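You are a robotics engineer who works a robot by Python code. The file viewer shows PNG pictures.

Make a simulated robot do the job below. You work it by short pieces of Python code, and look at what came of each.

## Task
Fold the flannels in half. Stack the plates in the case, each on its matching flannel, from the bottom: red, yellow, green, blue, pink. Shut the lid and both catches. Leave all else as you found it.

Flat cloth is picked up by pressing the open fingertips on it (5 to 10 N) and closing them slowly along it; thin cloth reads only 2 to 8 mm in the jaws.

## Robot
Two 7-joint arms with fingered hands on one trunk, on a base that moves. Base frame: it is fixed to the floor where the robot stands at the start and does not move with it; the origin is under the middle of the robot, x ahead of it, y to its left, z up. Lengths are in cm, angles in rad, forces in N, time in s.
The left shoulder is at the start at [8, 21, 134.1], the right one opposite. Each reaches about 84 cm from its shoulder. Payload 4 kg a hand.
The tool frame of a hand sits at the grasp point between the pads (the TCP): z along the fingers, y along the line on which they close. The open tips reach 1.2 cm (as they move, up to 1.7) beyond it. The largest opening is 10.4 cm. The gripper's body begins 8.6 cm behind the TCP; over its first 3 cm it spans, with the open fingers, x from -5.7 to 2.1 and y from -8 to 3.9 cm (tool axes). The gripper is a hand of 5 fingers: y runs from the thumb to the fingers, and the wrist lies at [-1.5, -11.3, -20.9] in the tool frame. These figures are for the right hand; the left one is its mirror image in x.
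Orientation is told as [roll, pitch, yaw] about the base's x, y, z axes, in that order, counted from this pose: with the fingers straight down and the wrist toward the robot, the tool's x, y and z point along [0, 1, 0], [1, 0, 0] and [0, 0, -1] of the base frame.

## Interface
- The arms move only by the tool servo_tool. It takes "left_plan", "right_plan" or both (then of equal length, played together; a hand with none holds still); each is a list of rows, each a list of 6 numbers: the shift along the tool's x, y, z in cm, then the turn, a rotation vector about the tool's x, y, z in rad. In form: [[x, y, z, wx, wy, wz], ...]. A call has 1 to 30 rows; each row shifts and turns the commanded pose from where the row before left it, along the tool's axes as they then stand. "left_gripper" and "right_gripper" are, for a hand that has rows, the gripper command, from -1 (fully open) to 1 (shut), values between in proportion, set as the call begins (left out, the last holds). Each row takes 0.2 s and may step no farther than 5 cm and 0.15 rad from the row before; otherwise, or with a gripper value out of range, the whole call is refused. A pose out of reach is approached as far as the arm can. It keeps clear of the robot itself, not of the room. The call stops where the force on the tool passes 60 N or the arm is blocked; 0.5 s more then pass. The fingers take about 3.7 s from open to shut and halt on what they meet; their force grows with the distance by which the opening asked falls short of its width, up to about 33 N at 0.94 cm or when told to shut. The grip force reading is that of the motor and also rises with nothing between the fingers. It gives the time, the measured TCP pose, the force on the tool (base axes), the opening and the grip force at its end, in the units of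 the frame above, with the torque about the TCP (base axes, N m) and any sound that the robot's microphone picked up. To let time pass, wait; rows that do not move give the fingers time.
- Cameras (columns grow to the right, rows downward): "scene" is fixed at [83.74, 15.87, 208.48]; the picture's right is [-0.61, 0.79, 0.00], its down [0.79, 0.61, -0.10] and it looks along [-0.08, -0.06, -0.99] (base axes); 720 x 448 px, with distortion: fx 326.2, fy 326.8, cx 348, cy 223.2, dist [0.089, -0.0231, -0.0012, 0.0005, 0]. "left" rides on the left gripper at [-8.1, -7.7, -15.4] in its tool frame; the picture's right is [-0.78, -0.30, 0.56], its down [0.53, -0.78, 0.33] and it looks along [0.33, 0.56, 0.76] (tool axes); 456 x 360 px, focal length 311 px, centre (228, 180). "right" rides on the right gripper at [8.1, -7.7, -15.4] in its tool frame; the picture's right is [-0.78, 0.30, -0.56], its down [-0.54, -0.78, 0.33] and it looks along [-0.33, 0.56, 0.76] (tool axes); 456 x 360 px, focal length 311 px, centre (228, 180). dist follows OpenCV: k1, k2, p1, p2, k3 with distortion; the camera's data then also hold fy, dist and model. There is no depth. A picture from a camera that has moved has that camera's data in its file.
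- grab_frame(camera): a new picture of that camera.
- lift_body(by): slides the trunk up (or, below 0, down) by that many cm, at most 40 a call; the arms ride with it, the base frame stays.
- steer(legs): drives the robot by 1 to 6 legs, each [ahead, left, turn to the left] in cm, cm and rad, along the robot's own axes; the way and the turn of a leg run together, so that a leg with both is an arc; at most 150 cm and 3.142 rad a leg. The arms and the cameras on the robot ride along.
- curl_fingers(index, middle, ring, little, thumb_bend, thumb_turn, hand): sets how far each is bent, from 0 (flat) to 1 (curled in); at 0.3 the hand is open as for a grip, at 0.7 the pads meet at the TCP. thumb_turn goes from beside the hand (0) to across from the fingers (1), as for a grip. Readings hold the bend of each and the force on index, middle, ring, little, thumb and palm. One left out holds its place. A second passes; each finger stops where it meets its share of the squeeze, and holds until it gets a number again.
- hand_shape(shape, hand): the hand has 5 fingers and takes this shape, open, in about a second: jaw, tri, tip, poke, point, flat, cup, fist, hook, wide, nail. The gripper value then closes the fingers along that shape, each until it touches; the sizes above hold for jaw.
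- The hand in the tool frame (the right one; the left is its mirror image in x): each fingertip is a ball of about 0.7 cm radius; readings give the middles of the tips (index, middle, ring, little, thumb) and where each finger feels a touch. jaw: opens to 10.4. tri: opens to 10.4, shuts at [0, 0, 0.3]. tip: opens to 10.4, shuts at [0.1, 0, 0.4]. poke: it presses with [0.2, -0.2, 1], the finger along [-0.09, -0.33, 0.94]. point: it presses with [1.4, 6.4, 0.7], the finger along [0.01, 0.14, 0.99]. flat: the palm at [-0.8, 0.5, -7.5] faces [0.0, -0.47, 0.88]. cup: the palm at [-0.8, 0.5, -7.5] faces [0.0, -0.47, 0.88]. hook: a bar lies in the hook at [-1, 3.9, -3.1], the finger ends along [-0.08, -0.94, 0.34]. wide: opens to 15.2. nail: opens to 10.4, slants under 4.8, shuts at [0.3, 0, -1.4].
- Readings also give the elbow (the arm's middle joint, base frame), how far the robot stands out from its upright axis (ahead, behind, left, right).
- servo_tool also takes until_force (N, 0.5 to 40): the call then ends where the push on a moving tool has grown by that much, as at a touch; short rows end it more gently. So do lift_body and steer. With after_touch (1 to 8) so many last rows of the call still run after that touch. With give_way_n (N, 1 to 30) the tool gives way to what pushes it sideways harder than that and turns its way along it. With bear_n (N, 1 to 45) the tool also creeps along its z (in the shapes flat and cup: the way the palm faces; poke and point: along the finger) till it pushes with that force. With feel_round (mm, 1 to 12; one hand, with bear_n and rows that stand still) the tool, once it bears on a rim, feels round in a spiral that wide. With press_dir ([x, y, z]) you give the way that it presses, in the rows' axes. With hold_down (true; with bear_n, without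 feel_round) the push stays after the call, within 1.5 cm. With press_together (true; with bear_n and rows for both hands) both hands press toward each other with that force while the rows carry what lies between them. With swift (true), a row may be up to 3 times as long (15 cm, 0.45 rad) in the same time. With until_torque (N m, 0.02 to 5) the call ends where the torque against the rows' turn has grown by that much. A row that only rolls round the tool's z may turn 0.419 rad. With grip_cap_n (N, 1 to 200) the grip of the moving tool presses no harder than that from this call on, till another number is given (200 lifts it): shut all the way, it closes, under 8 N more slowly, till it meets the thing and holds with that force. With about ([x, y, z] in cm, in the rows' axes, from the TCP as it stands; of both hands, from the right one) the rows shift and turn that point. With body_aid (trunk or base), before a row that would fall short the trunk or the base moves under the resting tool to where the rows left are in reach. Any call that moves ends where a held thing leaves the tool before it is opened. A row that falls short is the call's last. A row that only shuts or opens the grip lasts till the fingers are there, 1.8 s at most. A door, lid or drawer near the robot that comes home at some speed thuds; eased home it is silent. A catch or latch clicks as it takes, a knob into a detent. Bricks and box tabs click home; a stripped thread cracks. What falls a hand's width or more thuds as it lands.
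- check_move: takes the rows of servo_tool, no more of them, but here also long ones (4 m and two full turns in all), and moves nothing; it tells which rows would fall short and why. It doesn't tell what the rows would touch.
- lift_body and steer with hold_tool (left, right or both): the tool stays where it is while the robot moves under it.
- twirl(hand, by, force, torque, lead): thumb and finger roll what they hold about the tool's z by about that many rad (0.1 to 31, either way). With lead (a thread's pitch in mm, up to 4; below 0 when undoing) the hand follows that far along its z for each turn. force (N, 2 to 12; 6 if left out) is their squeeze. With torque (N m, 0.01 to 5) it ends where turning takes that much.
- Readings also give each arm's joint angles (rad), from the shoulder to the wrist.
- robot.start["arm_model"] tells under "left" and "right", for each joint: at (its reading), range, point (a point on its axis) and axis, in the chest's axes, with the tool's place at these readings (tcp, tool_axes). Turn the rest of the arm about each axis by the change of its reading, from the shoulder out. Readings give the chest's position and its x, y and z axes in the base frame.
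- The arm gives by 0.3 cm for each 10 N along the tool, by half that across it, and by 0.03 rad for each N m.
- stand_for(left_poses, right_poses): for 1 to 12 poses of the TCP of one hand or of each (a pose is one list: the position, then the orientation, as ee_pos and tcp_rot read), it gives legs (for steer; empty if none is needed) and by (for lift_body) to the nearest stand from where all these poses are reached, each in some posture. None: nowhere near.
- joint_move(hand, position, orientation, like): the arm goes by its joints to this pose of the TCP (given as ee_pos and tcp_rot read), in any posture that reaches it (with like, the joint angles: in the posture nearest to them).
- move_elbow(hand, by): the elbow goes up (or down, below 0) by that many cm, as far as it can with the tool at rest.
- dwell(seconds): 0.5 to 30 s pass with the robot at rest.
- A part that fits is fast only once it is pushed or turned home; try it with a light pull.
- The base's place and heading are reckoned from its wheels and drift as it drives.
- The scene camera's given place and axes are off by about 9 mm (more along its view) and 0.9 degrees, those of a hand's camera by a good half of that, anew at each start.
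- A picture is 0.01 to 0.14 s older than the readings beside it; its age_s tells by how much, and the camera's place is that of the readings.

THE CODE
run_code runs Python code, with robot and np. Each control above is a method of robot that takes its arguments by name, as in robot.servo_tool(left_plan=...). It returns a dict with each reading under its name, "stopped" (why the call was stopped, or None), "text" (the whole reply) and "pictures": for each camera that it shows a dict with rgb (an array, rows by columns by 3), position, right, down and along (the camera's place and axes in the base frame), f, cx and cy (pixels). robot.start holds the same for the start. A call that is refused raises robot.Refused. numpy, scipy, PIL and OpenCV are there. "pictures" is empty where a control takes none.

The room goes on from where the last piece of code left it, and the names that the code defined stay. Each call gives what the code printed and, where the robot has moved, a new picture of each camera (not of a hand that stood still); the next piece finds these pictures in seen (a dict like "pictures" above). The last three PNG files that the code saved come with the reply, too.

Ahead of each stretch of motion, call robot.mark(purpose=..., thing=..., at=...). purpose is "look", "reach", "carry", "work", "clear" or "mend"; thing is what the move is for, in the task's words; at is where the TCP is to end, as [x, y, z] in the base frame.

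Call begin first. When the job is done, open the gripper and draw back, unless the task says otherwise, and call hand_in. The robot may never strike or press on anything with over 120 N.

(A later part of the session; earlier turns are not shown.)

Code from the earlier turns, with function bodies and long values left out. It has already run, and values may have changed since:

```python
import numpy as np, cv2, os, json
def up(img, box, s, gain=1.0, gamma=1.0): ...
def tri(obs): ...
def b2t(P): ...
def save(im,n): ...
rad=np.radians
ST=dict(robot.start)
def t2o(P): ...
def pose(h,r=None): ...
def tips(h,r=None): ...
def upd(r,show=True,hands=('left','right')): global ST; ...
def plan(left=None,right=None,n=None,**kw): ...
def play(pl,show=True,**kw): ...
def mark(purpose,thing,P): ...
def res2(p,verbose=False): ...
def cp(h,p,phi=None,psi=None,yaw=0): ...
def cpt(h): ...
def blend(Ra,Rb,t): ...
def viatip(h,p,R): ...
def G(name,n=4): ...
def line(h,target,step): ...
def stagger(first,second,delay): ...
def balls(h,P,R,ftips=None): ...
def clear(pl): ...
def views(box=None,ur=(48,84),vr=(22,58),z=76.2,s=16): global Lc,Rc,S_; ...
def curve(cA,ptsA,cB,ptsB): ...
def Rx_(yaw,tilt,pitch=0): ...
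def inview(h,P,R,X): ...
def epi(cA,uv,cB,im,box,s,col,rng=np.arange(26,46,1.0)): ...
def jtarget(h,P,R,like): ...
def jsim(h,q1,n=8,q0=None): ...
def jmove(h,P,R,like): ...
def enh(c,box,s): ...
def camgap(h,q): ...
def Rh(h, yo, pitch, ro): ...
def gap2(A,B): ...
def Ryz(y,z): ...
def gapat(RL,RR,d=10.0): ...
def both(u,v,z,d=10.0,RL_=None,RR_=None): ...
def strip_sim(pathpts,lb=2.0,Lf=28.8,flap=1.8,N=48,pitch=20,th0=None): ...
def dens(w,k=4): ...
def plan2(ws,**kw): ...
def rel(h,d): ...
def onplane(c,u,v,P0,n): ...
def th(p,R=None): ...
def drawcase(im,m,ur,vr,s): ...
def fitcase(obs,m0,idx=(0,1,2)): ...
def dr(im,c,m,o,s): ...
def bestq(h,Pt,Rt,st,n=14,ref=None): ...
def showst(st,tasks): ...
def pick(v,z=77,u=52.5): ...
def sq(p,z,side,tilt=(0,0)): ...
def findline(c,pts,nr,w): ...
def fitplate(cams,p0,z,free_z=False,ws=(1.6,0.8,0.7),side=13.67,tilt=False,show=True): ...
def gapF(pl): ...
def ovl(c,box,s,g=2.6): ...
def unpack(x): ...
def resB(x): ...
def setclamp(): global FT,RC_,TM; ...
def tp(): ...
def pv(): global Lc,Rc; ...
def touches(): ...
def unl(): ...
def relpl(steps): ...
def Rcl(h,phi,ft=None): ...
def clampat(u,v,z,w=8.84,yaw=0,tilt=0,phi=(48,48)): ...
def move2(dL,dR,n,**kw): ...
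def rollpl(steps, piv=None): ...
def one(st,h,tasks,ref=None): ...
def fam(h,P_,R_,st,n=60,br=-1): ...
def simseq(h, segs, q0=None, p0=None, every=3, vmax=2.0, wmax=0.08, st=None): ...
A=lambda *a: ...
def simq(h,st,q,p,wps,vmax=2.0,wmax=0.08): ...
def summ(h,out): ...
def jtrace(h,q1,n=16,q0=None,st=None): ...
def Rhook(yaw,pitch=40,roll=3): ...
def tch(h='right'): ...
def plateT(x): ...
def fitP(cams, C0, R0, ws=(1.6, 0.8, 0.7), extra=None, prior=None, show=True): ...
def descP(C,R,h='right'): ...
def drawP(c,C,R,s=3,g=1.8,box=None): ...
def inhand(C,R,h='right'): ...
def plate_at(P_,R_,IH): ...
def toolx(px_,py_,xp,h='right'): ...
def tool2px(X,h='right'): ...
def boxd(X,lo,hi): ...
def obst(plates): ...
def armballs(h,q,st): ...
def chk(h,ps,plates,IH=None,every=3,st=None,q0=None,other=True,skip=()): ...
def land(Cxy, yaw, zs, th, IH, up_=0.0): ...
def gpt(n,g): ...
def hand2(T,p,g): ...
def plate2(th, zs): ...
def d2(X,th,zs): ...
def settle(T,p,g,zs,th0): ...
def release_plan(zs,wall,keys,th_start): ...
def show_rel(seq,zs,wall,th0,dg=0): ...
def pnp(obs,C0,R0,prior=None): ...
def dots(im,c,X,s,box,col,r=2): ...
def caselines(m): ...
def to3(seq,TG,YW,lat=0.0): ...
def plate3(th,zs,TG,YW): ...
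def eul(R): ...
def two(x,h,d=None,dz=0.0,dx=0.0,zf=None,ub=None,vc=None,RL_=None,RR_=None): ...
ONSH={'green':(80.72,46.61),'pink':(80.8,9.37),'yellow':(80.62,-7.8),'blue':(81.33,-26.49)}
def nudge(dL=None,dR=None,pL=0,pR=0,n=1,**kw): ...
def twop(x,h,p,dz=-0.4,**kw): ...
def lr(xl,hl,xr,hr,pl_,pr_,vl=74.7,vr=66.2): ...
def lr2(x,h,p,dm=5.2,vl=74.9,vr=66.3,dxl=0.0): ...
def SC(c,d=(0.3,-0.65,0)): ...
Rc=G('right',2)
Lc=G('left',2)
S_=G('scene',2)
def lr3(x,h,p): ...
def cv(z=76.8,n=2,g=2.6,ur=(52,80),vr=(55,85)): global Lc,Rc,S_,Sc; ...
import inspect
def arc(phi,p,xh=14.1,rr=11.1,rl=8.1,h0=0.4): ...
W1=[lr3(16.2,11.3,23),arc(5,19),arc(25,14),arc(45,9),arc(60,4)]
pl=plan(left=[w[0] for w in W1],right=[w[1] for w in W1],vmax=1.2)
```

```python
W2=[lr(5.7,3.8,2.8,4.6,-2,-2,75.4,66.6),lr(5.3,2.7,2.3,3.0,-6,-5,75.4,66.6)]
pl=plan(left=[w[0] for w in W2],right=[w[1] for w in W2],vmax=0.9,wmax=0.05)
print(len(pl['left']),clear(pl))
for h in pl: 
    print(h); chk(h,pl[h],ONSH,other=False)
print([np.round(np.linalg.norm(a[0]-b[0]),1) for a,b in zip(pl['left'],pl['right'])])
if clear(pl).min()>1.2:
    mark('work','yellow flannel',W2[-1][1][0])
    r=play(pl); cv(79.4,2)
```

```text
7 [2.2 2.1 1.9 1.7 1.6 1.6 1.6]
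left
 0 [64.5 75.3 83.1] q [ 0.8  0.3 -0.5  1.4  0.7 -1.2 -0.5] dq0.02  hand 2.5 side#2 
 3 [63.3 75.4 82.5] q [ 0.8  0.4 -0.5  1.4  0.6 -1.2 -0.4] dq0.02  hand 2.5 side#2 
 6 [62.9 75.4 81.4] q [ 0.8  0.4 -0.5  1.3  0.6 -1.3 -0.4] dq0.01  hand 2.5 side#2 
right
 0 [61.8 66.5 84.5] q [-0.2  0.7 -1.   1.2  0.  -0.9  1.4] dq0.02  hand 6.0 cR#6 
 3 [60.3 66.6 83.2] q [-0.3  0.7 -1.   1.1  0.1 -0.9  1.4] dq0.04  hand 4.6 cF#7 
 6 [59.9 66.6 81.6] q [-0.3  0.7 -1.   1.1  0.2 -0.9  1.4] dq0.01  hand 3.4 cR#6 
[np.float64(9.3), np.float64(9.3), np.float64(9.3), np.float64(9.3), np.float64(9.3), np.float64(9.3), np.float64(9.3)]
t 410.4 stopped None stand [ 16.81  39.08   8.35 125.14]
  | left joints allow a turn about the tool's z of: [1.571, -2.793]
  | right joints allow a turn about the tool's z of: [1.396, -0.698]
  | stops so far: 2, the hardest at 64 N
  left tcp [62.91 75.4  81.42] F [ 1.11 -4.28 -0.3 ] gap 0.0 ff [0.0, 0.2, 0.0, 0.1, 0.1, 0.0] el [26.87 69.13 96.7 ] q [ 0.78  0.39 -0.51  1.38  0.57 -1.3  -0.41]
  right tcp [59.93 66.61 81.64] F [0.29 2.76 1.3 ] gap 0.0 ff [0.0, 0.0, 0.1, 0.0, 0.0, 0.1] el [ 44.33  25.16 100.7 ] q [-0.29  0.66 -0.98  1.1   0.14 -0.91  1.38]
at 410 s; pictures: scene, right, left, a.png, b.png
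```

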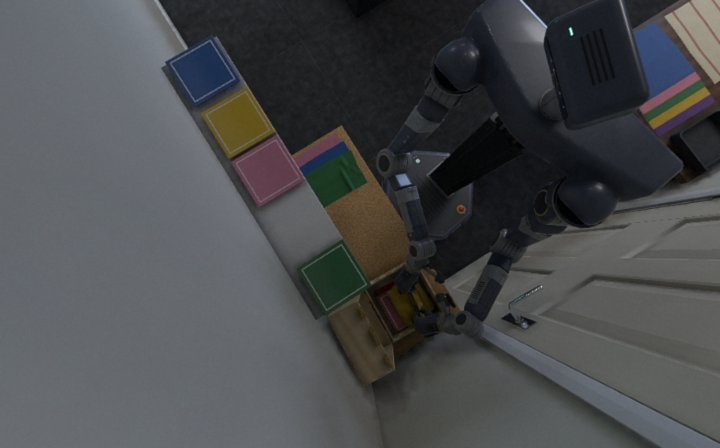

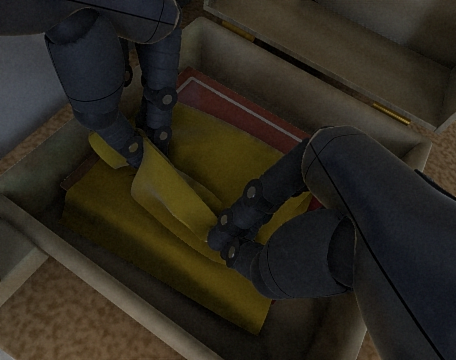

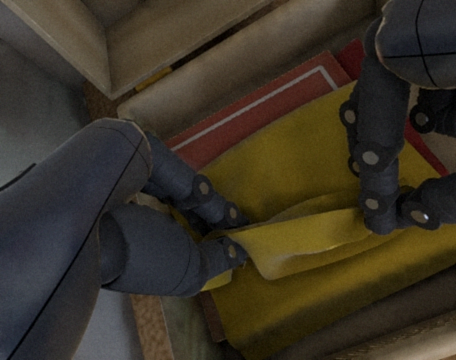

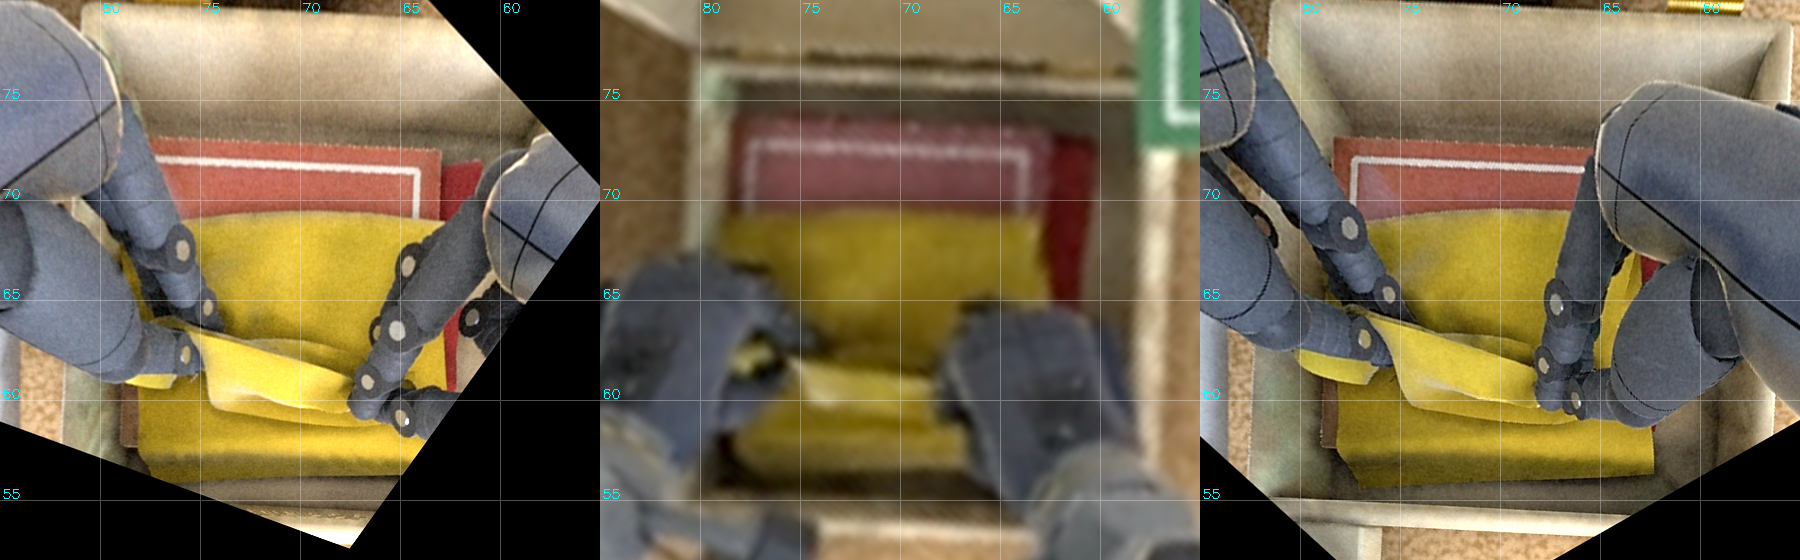

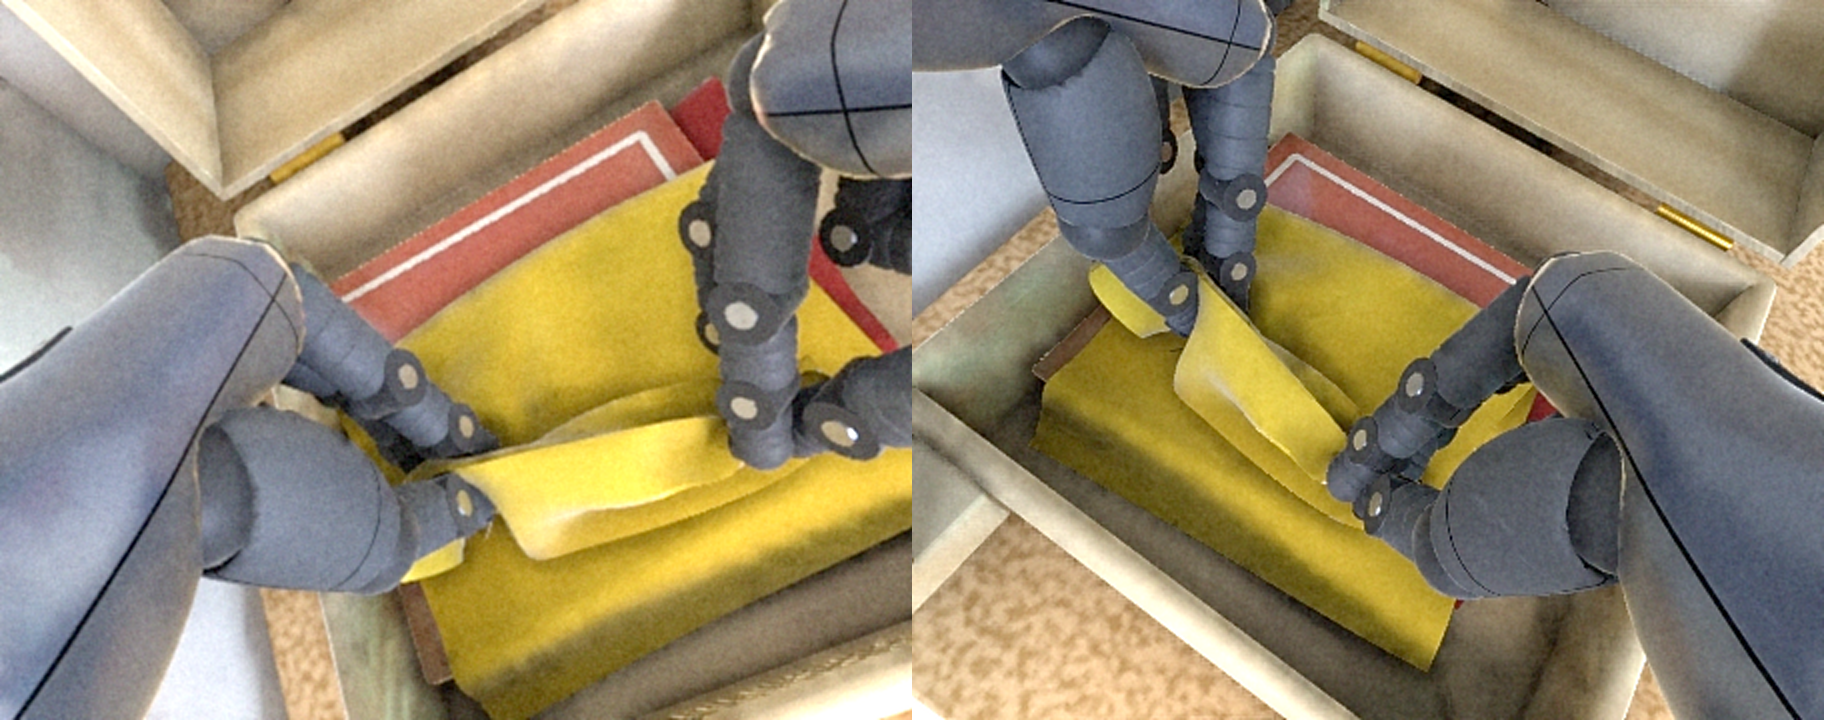

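```python
mark('clear','yellow flannel',A(61,66.6,85))
W3=[lr(5.9,2.3,2.9,2.4,-5,-4,75.4,66.6)]
pl=plan(left=[w[0] for w in W3],right=[w[1] for w in W3],n=2)
r=play(pl,show=False)
W3=[lr(5.3,2.2,2.5,2.2,-2,0,75.6,66.4)]
pl=plan(left=[w[0] for w in W3],right=[w[1] for w in W3],n=9)
r=play(pl,left_gripper=0.15,right_gripper=0.15,grip_cap_n=200)
print(tips('left'),tips('right'))
cv(79.4,2)
```

```text
t 413.8 stopped None stand [ 16.81  39.08   8.35 125.14]
  | left joints allow a turn about the tool's z of: [1.745, -2.967]
  | right joints allow a turn about the tool's z of: [1.396, -0.873]
  | stops so far: 2, the hardest at 64 N
  left tcp [62.93 75.59 80.87] F [ 0.72 -3.78 -1.1 ] gap 4.58 ff [0.1, 0.1, 0.0, 0.0, 0.0, 0.1] el [25.77 68.08 96.3 ] q [ 0.81  0.34 -0.48  1.38  0.61 -1.23 -0.49]
  right tcp [60.1  66.52 80.89] F [-0.61  2.01 -0.3 ] gap 4.45 ff [0.0, 0.0, 0.0, 0.0, 0.0, 0.0] el [ 43.42  24.72 100.1 ] q [-0.29  0.62 -0.99  1.1   0.02 -0.85  1.43]
[[65.74 74.61 80.61]
 [65.8  76.27 80.19]
 [62.55 79.12 85.98]
 [62.46 80.34 86.23]
 [59.8  75.66 80.7 ]] [[62.73 68.05 80.91]
 [63.03 66.51 80.05]
 [60.39 61.75 84.7 ]
 [60.54 60.55 84.85]
 [57.06 66.06 80.63]]
at 414 s; pictures: scene, right, left, a.png, b.png
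```

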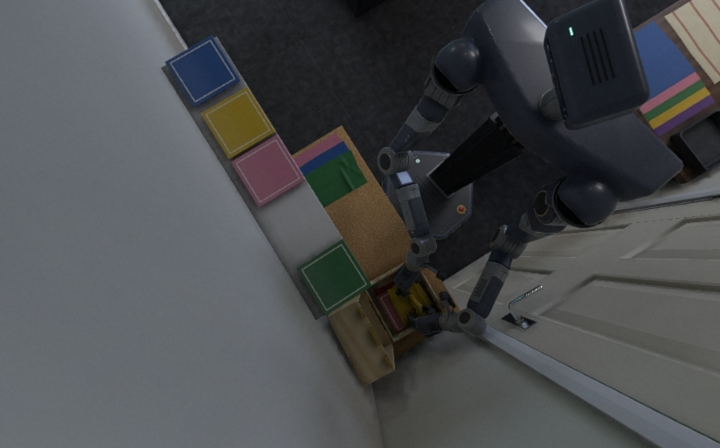

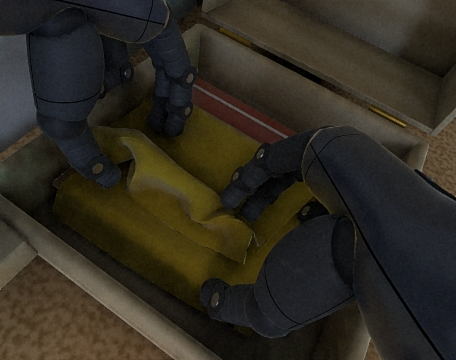

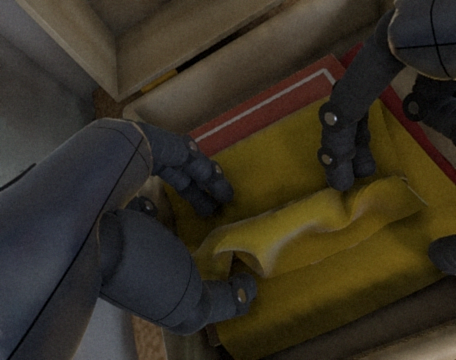

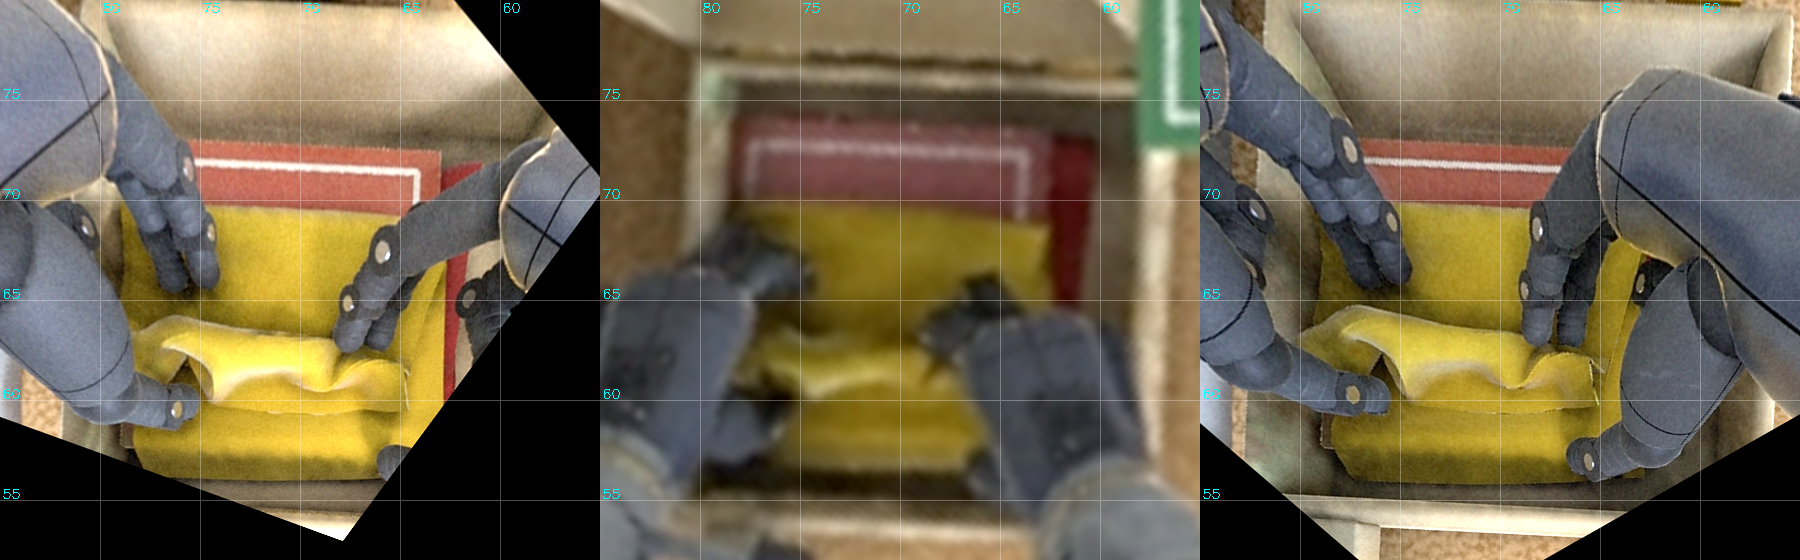

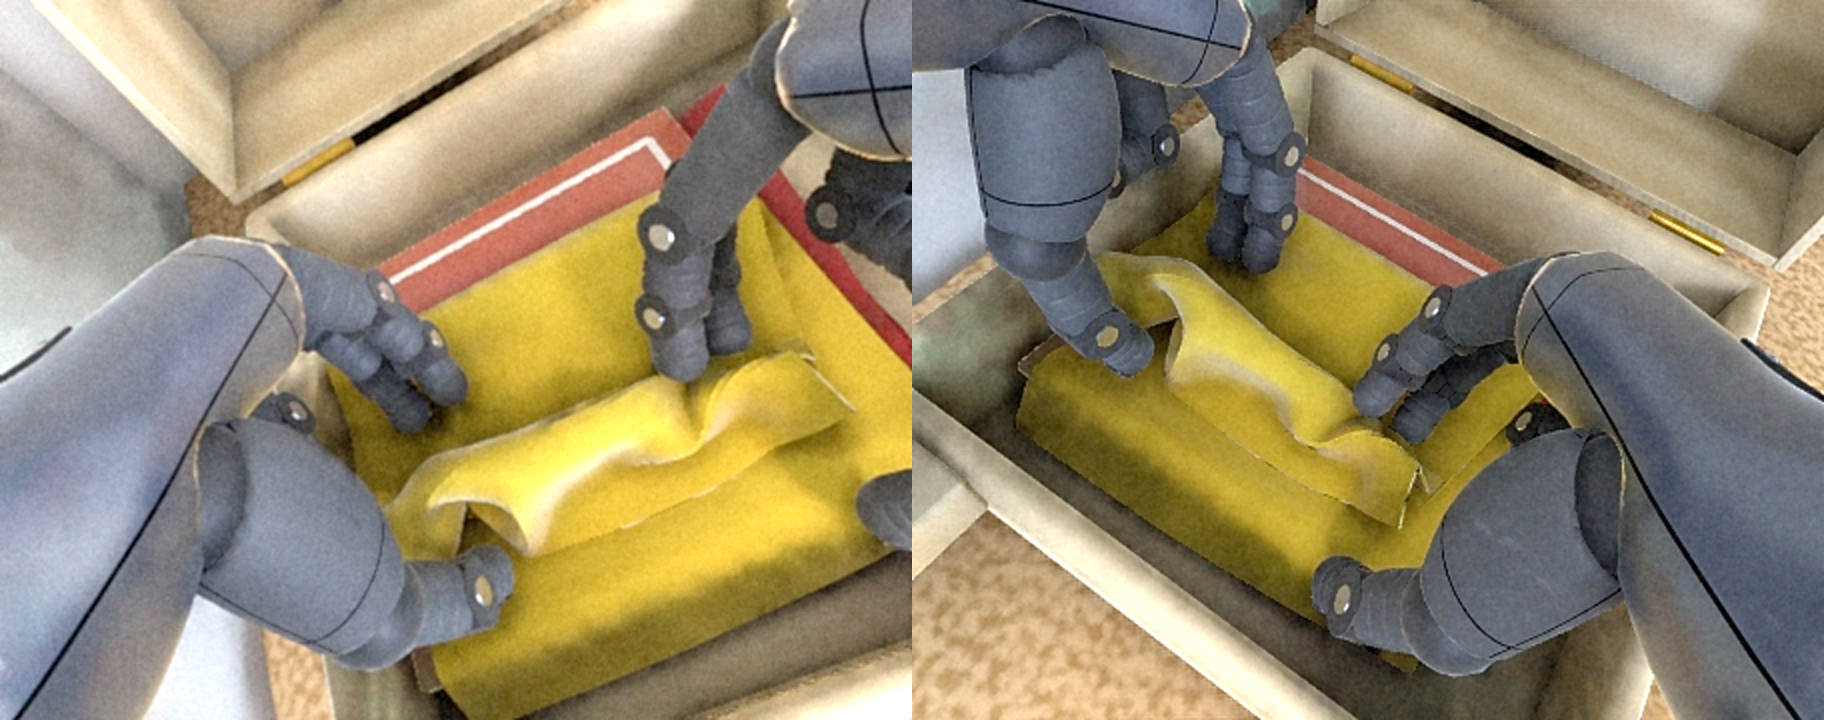

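```python
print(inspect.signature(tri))
def T2(l,r): 
    return tri([Lc,Rc],[(l[0]/2,l[1]/2),((r[0]-912)/2,r[1]/2)])
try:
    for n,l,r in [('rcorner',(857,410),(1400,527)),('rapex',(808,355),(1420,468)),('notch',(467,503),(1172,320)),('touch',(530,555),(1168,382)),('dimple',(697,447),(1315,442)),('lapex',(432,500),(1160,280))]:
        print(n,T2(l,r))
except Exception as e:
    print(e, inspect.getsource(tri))
save(np.hstack([up(Lc['rgb'],(170,140,456,320),4,2.6,0.75)]),'a.png')
save(np.hstack([up(Rc['rgb'],(40,100,326,300),4,2.6,0.75)]),'b.png')
```

```text
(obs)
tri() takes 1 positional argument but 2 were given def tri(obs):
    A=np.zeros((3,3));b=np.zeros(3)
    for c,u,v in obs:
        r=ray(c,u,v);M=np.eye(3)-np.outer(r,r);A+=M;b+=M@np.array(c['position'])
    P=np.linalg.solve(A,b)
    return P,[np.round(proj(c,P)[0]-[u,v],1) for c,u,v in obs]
at 414 s; pictures: a.png, b.png
```

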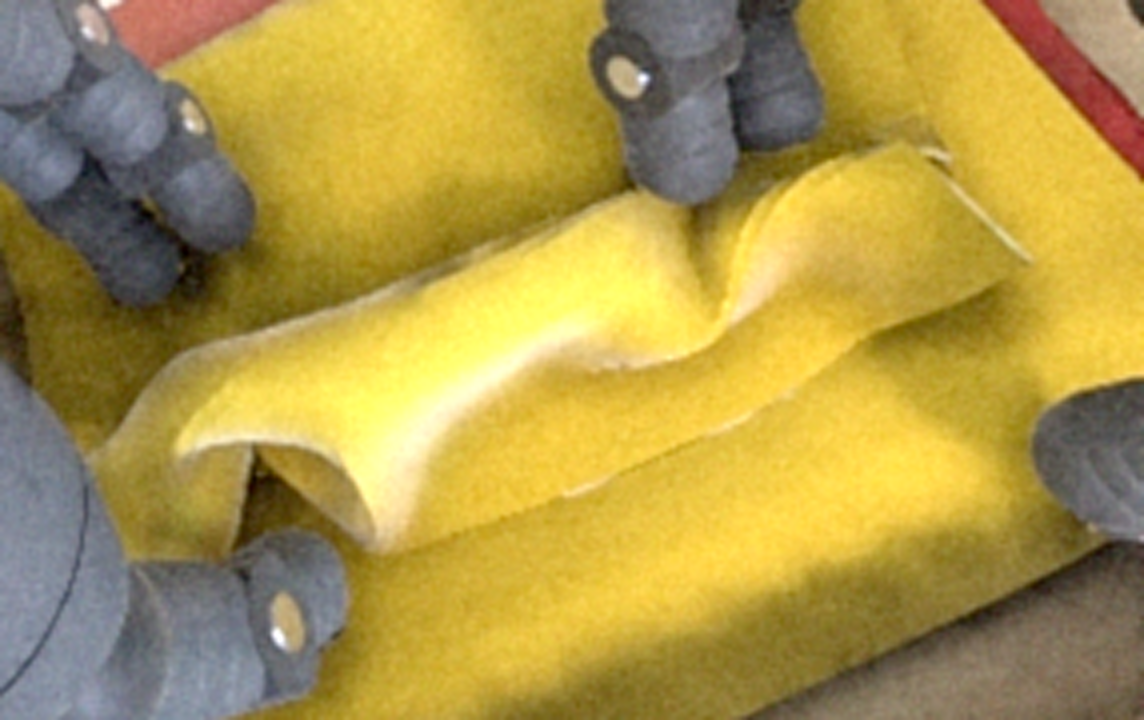

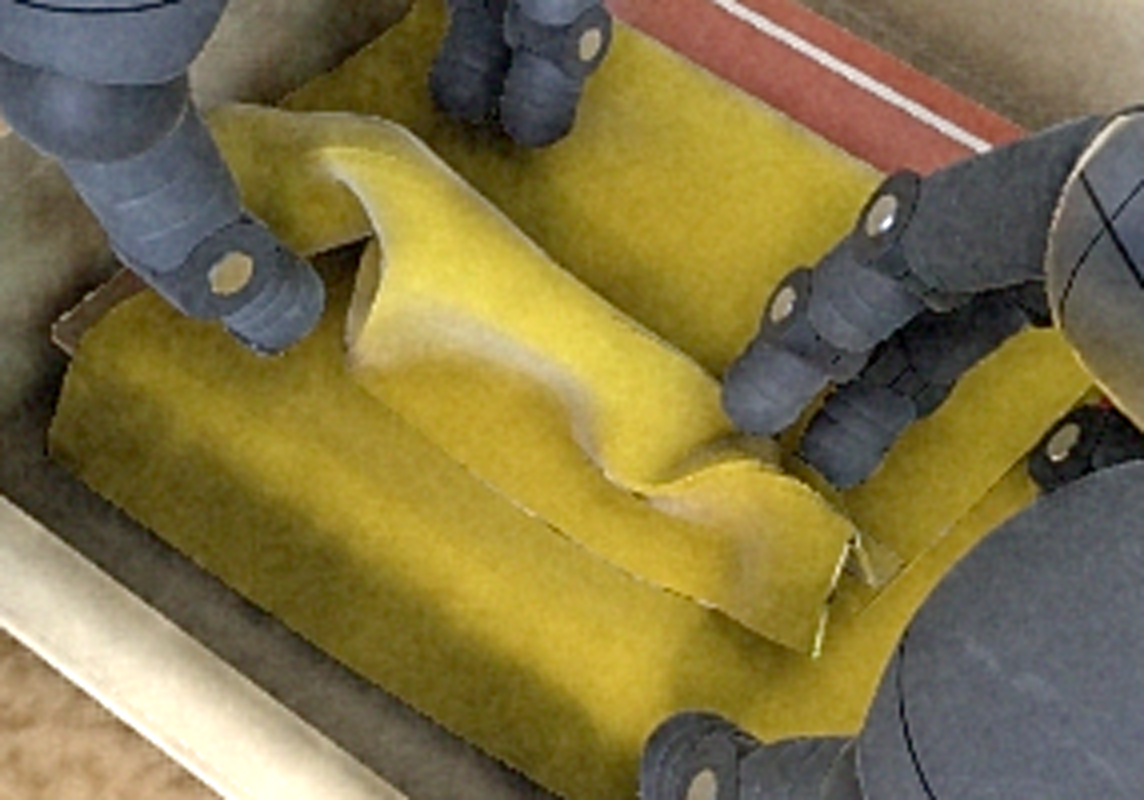

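```python
def T4(l,r): 
    P,e=tri([(Lc,170+l[0]/4,140+l[1]/4),(Rc,40+r[0]/4,100+r[1]/4)]); return np.round(b2t(P),2),e
for n,l,r in [('rcorner',(1030,262),(815,655)),('rapex',(922,152),(855,537)),('notch',(255,455),(372,237)),('touch',(385,550),(352,368)),('dimple',(718,335),(645,493)),('lapex',(180,450),(322,155)),('edge',(650,463),(540,515))]:
    print(n,*T4(l,r))
print(Lc['position'],Rc['position'])
```

```text
rcorner [59.12 65.13 81.09] [array([-0. , -0.6]), array([-0.4,  0.3])]
rapex [60.78 65.48 81.71] [array([-0. , -1.1]), array([-0.8,  0.5])]
notch [61.75 75.36 80.38] [array([ 0.1, -1.1]), array([-0.9,  0.4])]
touch [59.76 74.25 79.74] [array([ 0. , -0.5]), array([-0.4,  0.2])]
dimple [60.16 68.69 80.61] [array([-0. , -0.6]), array([-0.4,  0.2])]
lapex [61.37 75.66 82.83] [array([ 0. , -0.1]), array([-0.1,  0. ])]
edge [59.44 70.27 79.07] [array([ 0.1, -1.8]), array([-1.4,  0.7])]
[75.94 47.71 98.04] [71.38 44.11 98.92]
at 414 s; pictures: none, as the robot has not moved
```

```python
def tiptool(h):
    P_,R_=pose(h); return (tips(h)-P_)@R_
def attip(h,T,R_,k=4,tt=None):
    tt=tiptool(h) if tt is None else tt
    return (np.array(T,float)-R_@tt[k],R_)
TTL,TTR=tiptool('left'),tiptool('right'); print(TTL,TTR)
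RLs,RRs=Rh('left',2,14,8),Rh('right',12,16,20)
wl=[attip('left',(59.4,75.8,83.6),Rh('left',2,4,10)),attip('left',(60.9,77.0,84.4),RLs)]
wr=[attip('right',(57.4,66.0,83.0),Rh('right',12,6,24)),attip('right',(59.7,66.0,83.8),RRs)]
pl=plan(left=wl,right=wr,vmax=1.6,wmax=0.08)
print(len(pl['left']),clear(pl))
for h in pl: 
    print(h); chk(h,pl[h],ONSH,other=False)
for h,tt in (('left',TTL),('right',TTR)):
    print(np.round(pl[h][-1][0]+tt@pl[h][-1][1].T,1))
```

```text
[[-0.83  2.85  0.33]
 [ 0.88  2.86  0.42]
 [ 2.47 -0.67 -5.67]
 [ 3.62 -0.81 -6.15]
 [ 0.02 -3.13  0.27]] [[ 0.88  2.88  0.38]
 [-0.91  2.87  0.46]
 [-2.57 -0.74 -5.5 ]
 [-3.59 -0.84 -6.16]
 [ 0.03 -3.07  0.33]]
7 [2.1 2.  1.8 1.5 1.4 1.5 1.5]
left
 0 [62.8 75.6 81.3] q [ 0.8  0.3 -0.5  1.4  0.6 -1.2 -0.5] dq0.01  hand 2.3 side#2 
 3 [62.6 75.8 84.5] q [ 0.9  0.3 -0.5  1.5  0.7 -1.2 -0.6] dq0.05  hand 2.5 side#2 
 6 [63.9 76.9 85.4] q [ 0.9  0.2 -0.4  1.5  0.7 -1.1 -0.7] dq0.02  hand 1.8 side#2 
right
 0 [60.1 66.5 81.3] q [-0.3  0.6 -1.   1.1  0.  -0.9  1.4] dq0.01  hand 1.4 cF#11 
 3 [60.7 66.5 84.2] q [-0.3  0.6 -1.   1.2 -0.2 -0.9  1.5] dq0.08  hand 2.7 cF#11 
 6 [62.5 66.5 84.9] q [-0.3  0.6 -1.   1.2 -0.3 -0.9  1.5] dq0.03  hand 4.5 cF#11 
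[[66.7 75.9 85.9]
 [66.8 77.6 85.6]
 [62.1 80.2 90.4]
 [61.9 81.4 90.6]
 [60.9 77.  84.4]]
[[65.1 68.  85.7]
 [65.6 66.4 85. ]
 [61.6 61.9 88.9]
 [61.7 60.7 89.1]
 [59.7 66.  83.8]]
at 414 s; pictures: none, as the robot has not moved
```

```python
mark('mend','yellow flannel',wr[-1][0])
r=play(pl); cv(80.5,2)
```

```text
t 415.7 stopped None stand [ 16.81  39.08   8.35 125.17]
  | left joints allow a turn about the tool's z of: [2.793, -2.618]
  | right joints allow a turn about the tool's z of: [1.745, -2.618]
  | stops so far: 2, the hardest at 64 N
  left tcp [63.85 77.02 85.4 ] F [ 1.97 -3.44  2.1 ] gap 4.58 ff [0.0, 0.1, 0.0, 0.1, 0.0, 0.0] el [23.7  65.61 95.6 ] q [ 0.88  0.23 -0.42  1.54  0.75 -1.11 -0.71]
  right tcp [62.52 66.43 84.97] F [ 0.23  1.14 -1.  ] gap 4.46 ff [0.0, 0.0, 0.0, 0.0, 0.1, 0.1] el [ 43.58  24.88 100.2 ] q [-0.3   0.62 -1.06  1.17 -0.34 -0.95  1.56]
at 416 s; pictures: scene, right, left, a.png, b.png
```

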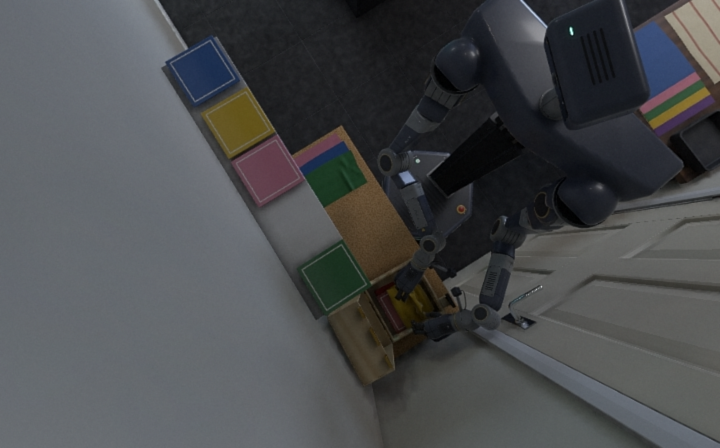

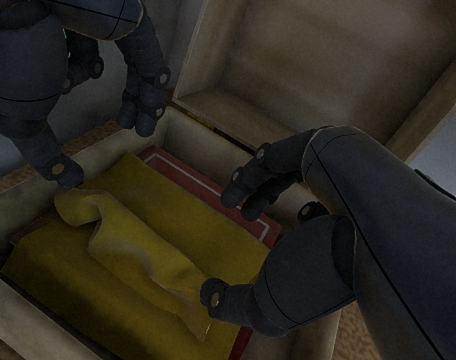

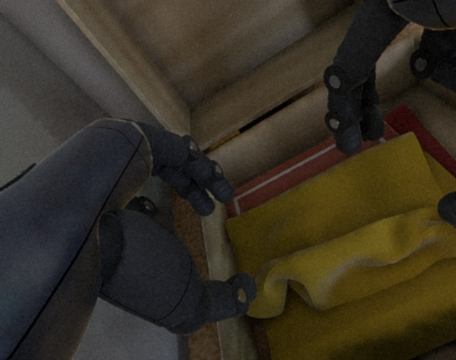

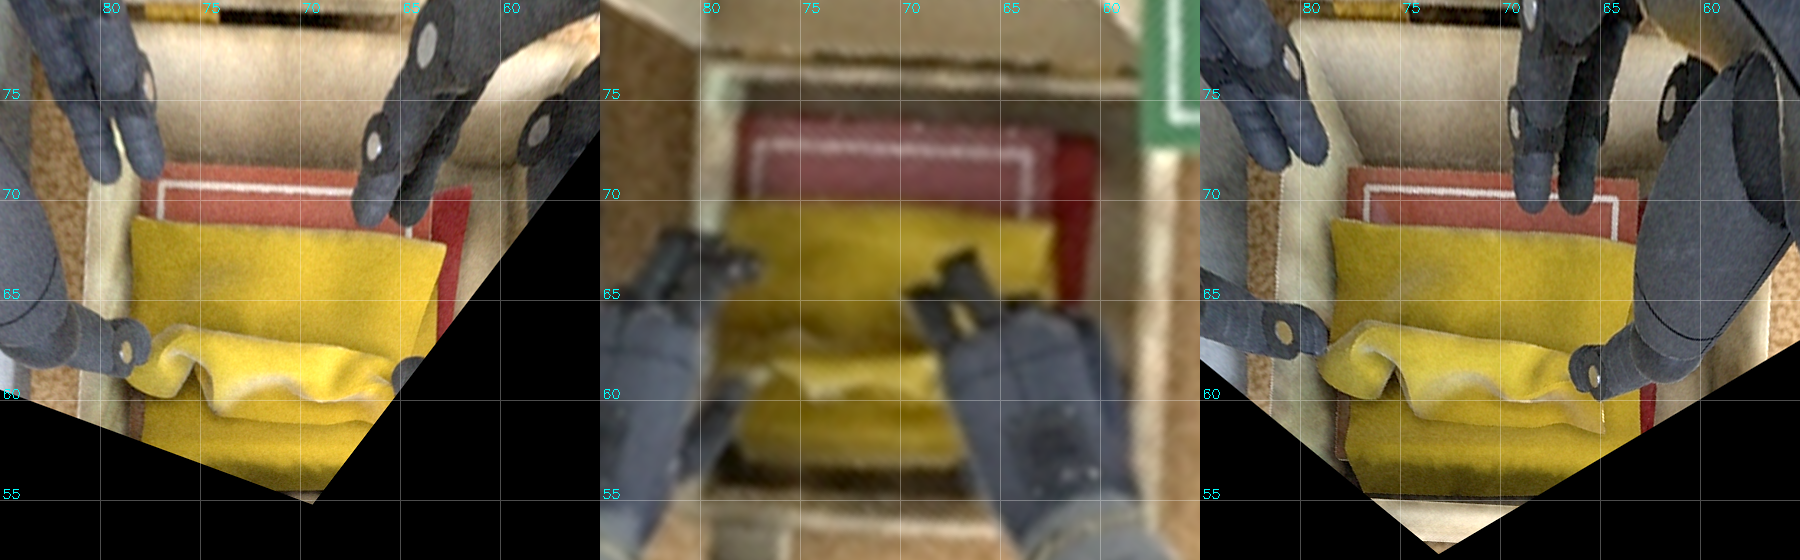

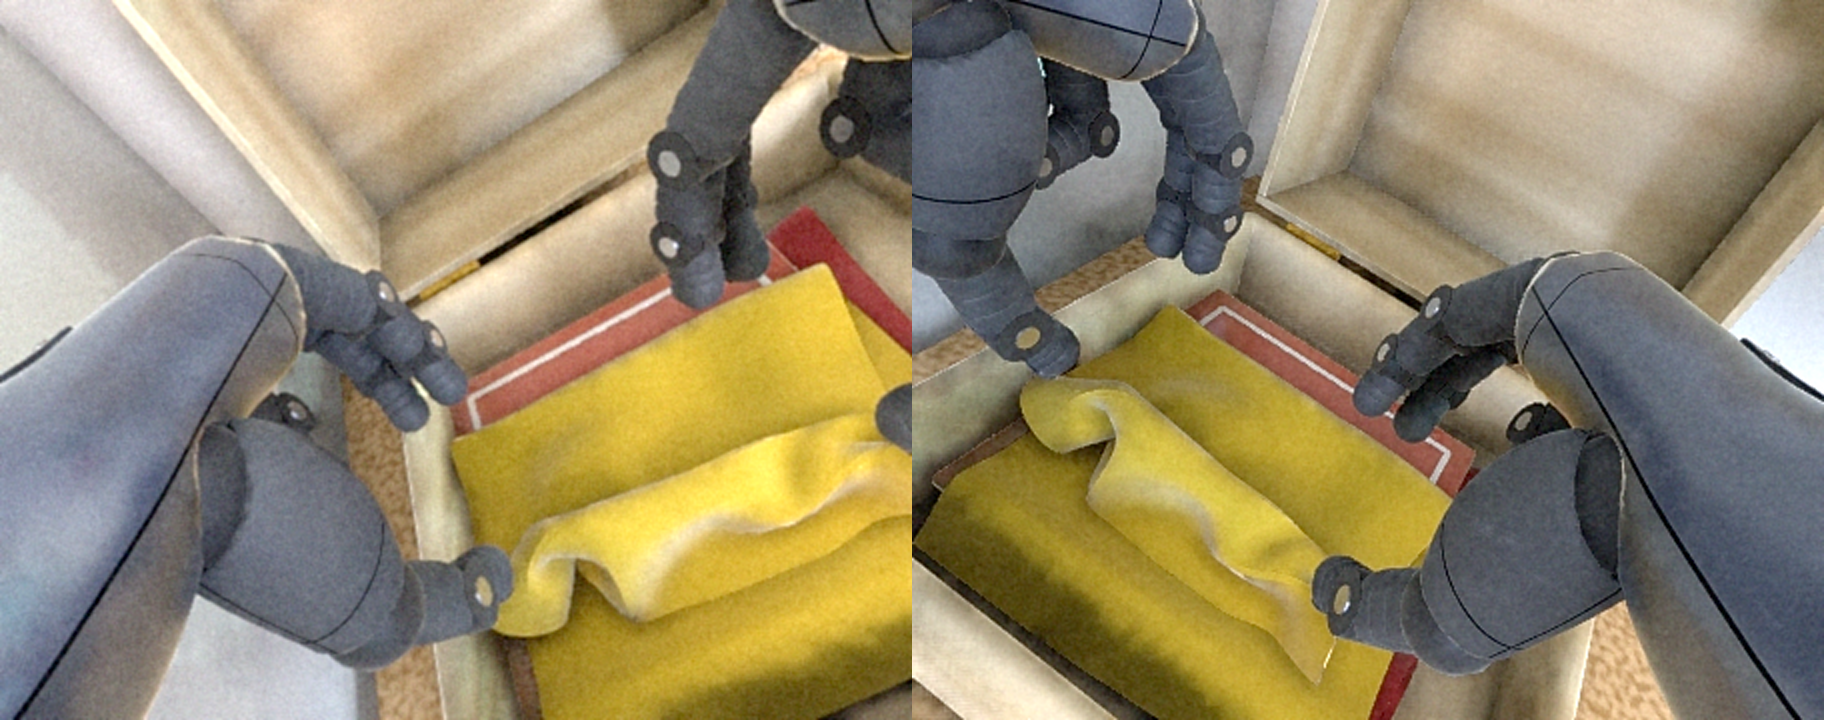

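```python
def Fz(): 
    r=robot.dwell(0.5); upd(r,False); return [np.round(r[h+'_force'],1) if h+'_force' in r else None for h in('left','right')]
print([k for k in ST.keys()])
wl=[attip('left',(61.3,77.0,82.3),RLs),attip('left',(60.5,76.8,79.9),RLs)]
wr=[attip('right',(59.9,66.2,81.8),RRs),attip('right',(59.4,66.1,79.9),RRs)]
pl=plan(left=wl,right=wr,vmax=0.9)
print(len(pl['left']),clear(pl))
mark('mend','yellow flannel',wr[-1][0])
r=play(pl); print(tips('left')[4],tips('right')[4]); cv(79.3,2)
```

```text
['stopped', 'text', 'time', 'left_ee_pos', 'left_tcp_rot', 'left_wrist_force', 'left_ft_torque', 'left_finger_gap', 'left_finger_force', 'left_shape', 'left_bend', 'left_finger forces', 'left_fingertips', 'left_joint angles', 'left_elbow', 'right_ee_pos', 'right_tcp_rot', 'right_wrist_force', 'right_ft_torque', 'right_finger_gap', 'right_finger_force', 'right_shape', 'right_bend', 'right_finger forces', 'right_fingertips', 'right_joint angles', 'right_elbow', 'trunk travel left (down, up)', 'robot x, y, heading', 'stands out', 'chest position', 'chest axes', 'pictures', 'arm_model', 'left_mean force', 'right_mean force', "left joints allow a turn about the tool's z of", "right joints allow a turn about the tool's z of", 'right_touch', 'stopped in row 10 (right hand)', 'stopped in row 7 (left hand)', 'left hand out of reach, approached as far as the arm can', 'left_touch', 'stops so far', 'stopped in row 4 (left hand)', 'stopped in row 3 (left hand)']
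8 [1.6 1.5 1.4 1.4 1.3 1.3 1.2 1.2]
t 417.8 stopped None stand [ 16.81  39.08   8.35 125.17]
  | left joints allow a turn about the tool's z of: [2.618, -3.665]
  | right joints allow a turn about the tool's z of: [1.571, -2.443]
  | stops so far: 2, the hardest at 64 N
  left tcp [63.44 76.62 80.93] F [ 1.47 -3.51  0.6 ] gap 4.58 ff [0.1, 0.0, 0.0, 0.1, 0.0, 0.1] el [22.92 64.26 95.3 ] q [ 0.88  0.18 -0.41  1.44  0.79 -1.01 -0.82]
  right tcp [62.23 66.63 80.98] F [ 0.76 -0.05  1.4 ] gap 4.46 ff [0.1, 0.0, 0.0, 0.0, 0.0, 0.1] el [42.81 25.23 99.8 ] q [-0.34  0.59 -1.05  1.05 -0.41 -0.85  1.67]
[60.47 76.69 79.91] [59.4  66.16 79.85]
at 418 s; pictures: scene, right, left, a.png, b.png
```

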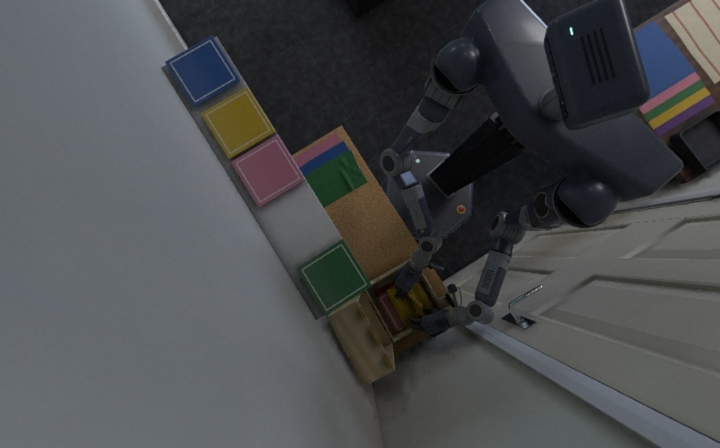

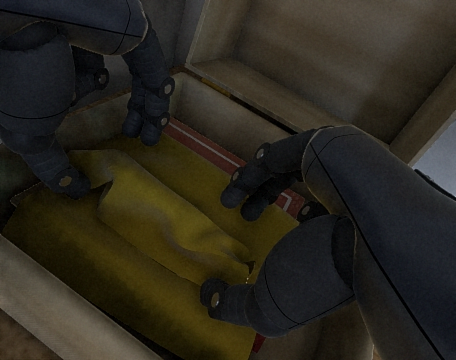

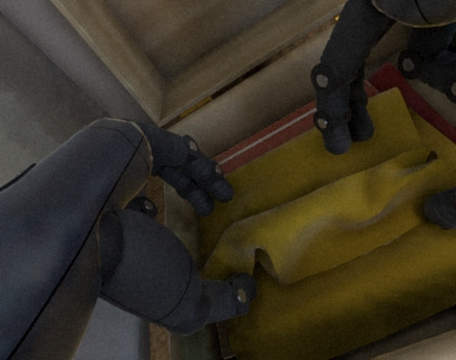

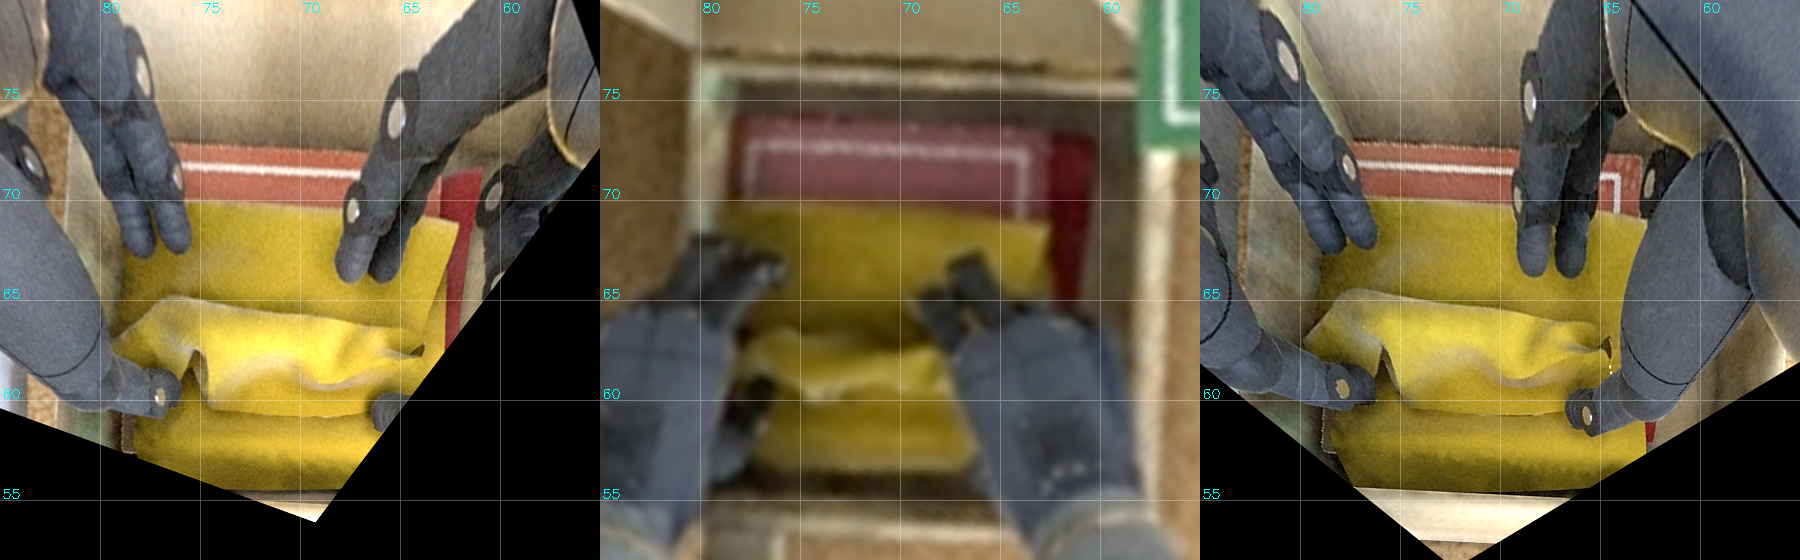

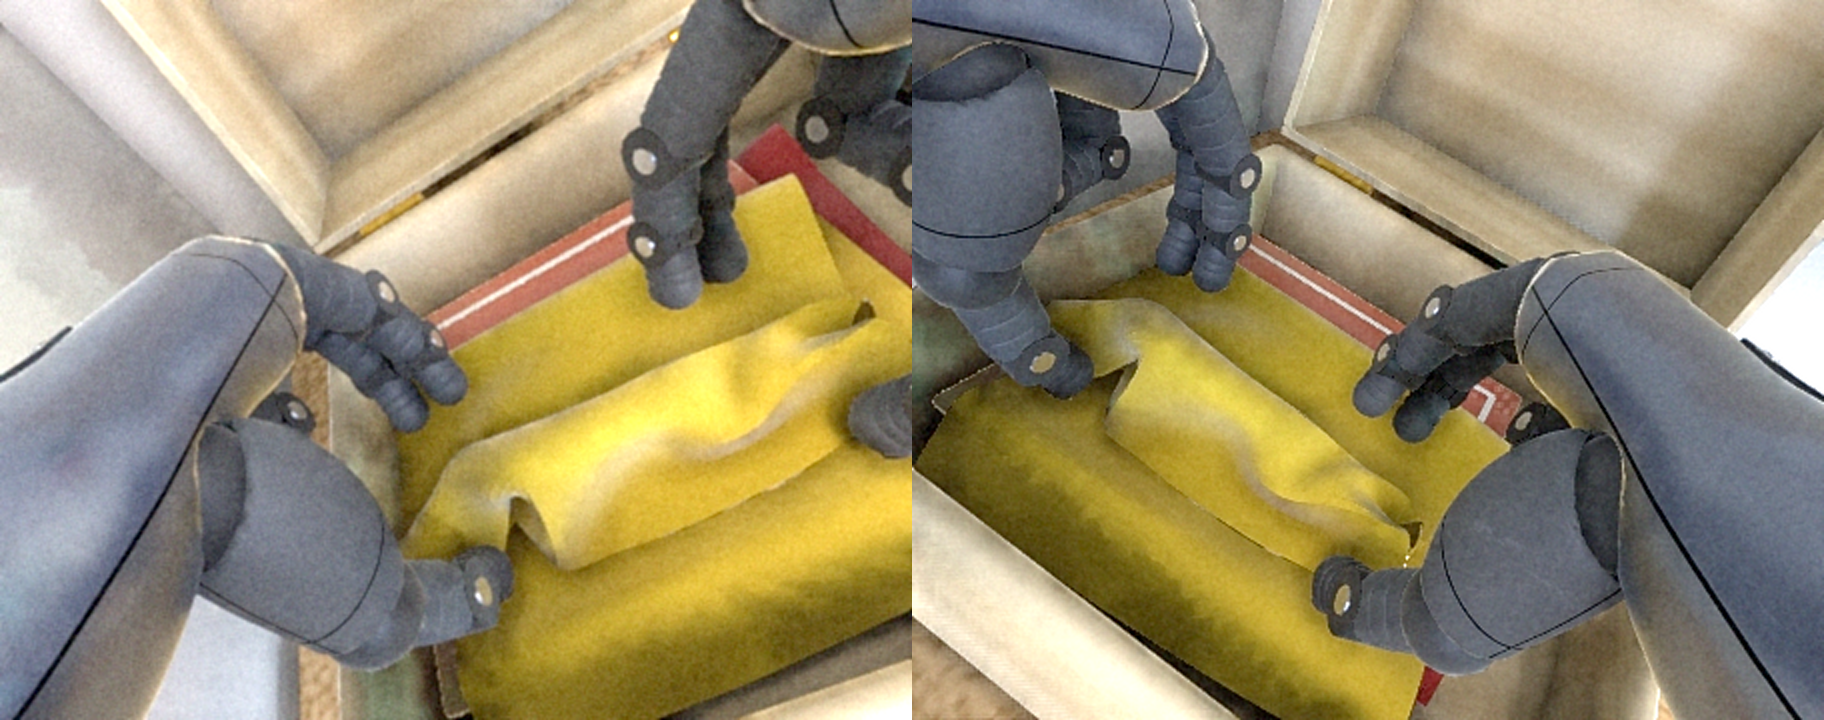

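```python
r=nudge((0,0,-0.2),(0,0,-0.12),n=1)
pl=plan(left=[attip('left',(58.0,76.4,79.7),RLs)],right=[attip('right',(57.9,64.7,79.72),RRs)],n=6)
print(clear(pl))
r=play(pl); print(tips('left')[4],tips('right')[4]); cv(79.3,2)
```

```text
t 418.3 stopped None stand [ 16.81  39.08   8.35 125.17]
  | left joints allow a turn about the tool's z of: [2.618, -3.665]
  | right joints allow a turn about the tool's z of: [1.571, -2.443]
  | stops so far: 2, the hardest at 64 N
  left tcp [63.45 76.6  80.74] F [ 2.19 -3.15  0.6 ] gap 4.6 ff [0.0, 0.1, 0.1, 0.0, 0.1, 0.0] el [22.92 64.26 95.3 ] q [ 0.88  0.18 -0.41  1.43  0.8  -1.   -0.83]
  right tcp [62.22 66.6  80.92] F [0.4  0.67 0.3 ] gap 4.46 ff [0.0, 0.0, 0.0, 0.0, 0.1, 0.1] el [42.71 25.2  99.8 ] q [-0.34  0.59 -1.05  1.05 -0.42 -0.84  1.67]
[1.3 1.4 1.6 1.8 1.9 2. ]
t 420.0 stopped None stand [ 16.81  39.08   8.35 125.17]
  | left joints allow a turn about the tool's z of: [2.793, -3.491]
  | right joints allow a turn about the tool's z of: [1.92, -2.793]
  | stops so far: 2, the hardest at 64 N
  left tcp [61.   76.34 80.7 ] F [ 2.98 -3.29 -0.1 ] gap 4.56 ff [0.1, 0.1, 0.0, 0.1, 0.0, 0.0] el [21.72 62.32 95.2 ] q [ 0.92  0.11 -0.39  1.5   0.79 -1.05 -0.88]
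  right tcp [60.73 65.16 80.8 ] F [ 1.24  0.98 -0.7 ] gap 4.46 ff [0.0, 0.0, 0.0, 0.1, 0.0, 0.0] el [41.43 23.76 98.8 ] q [-0.3   0.53 -1.07  1.13 -0.46 -0.88  1.65]
[58.03 76.42 79.68] [57.9  64.71 79.67]
at 420 s; pictures: scene, right, left, a.png, b.png
```

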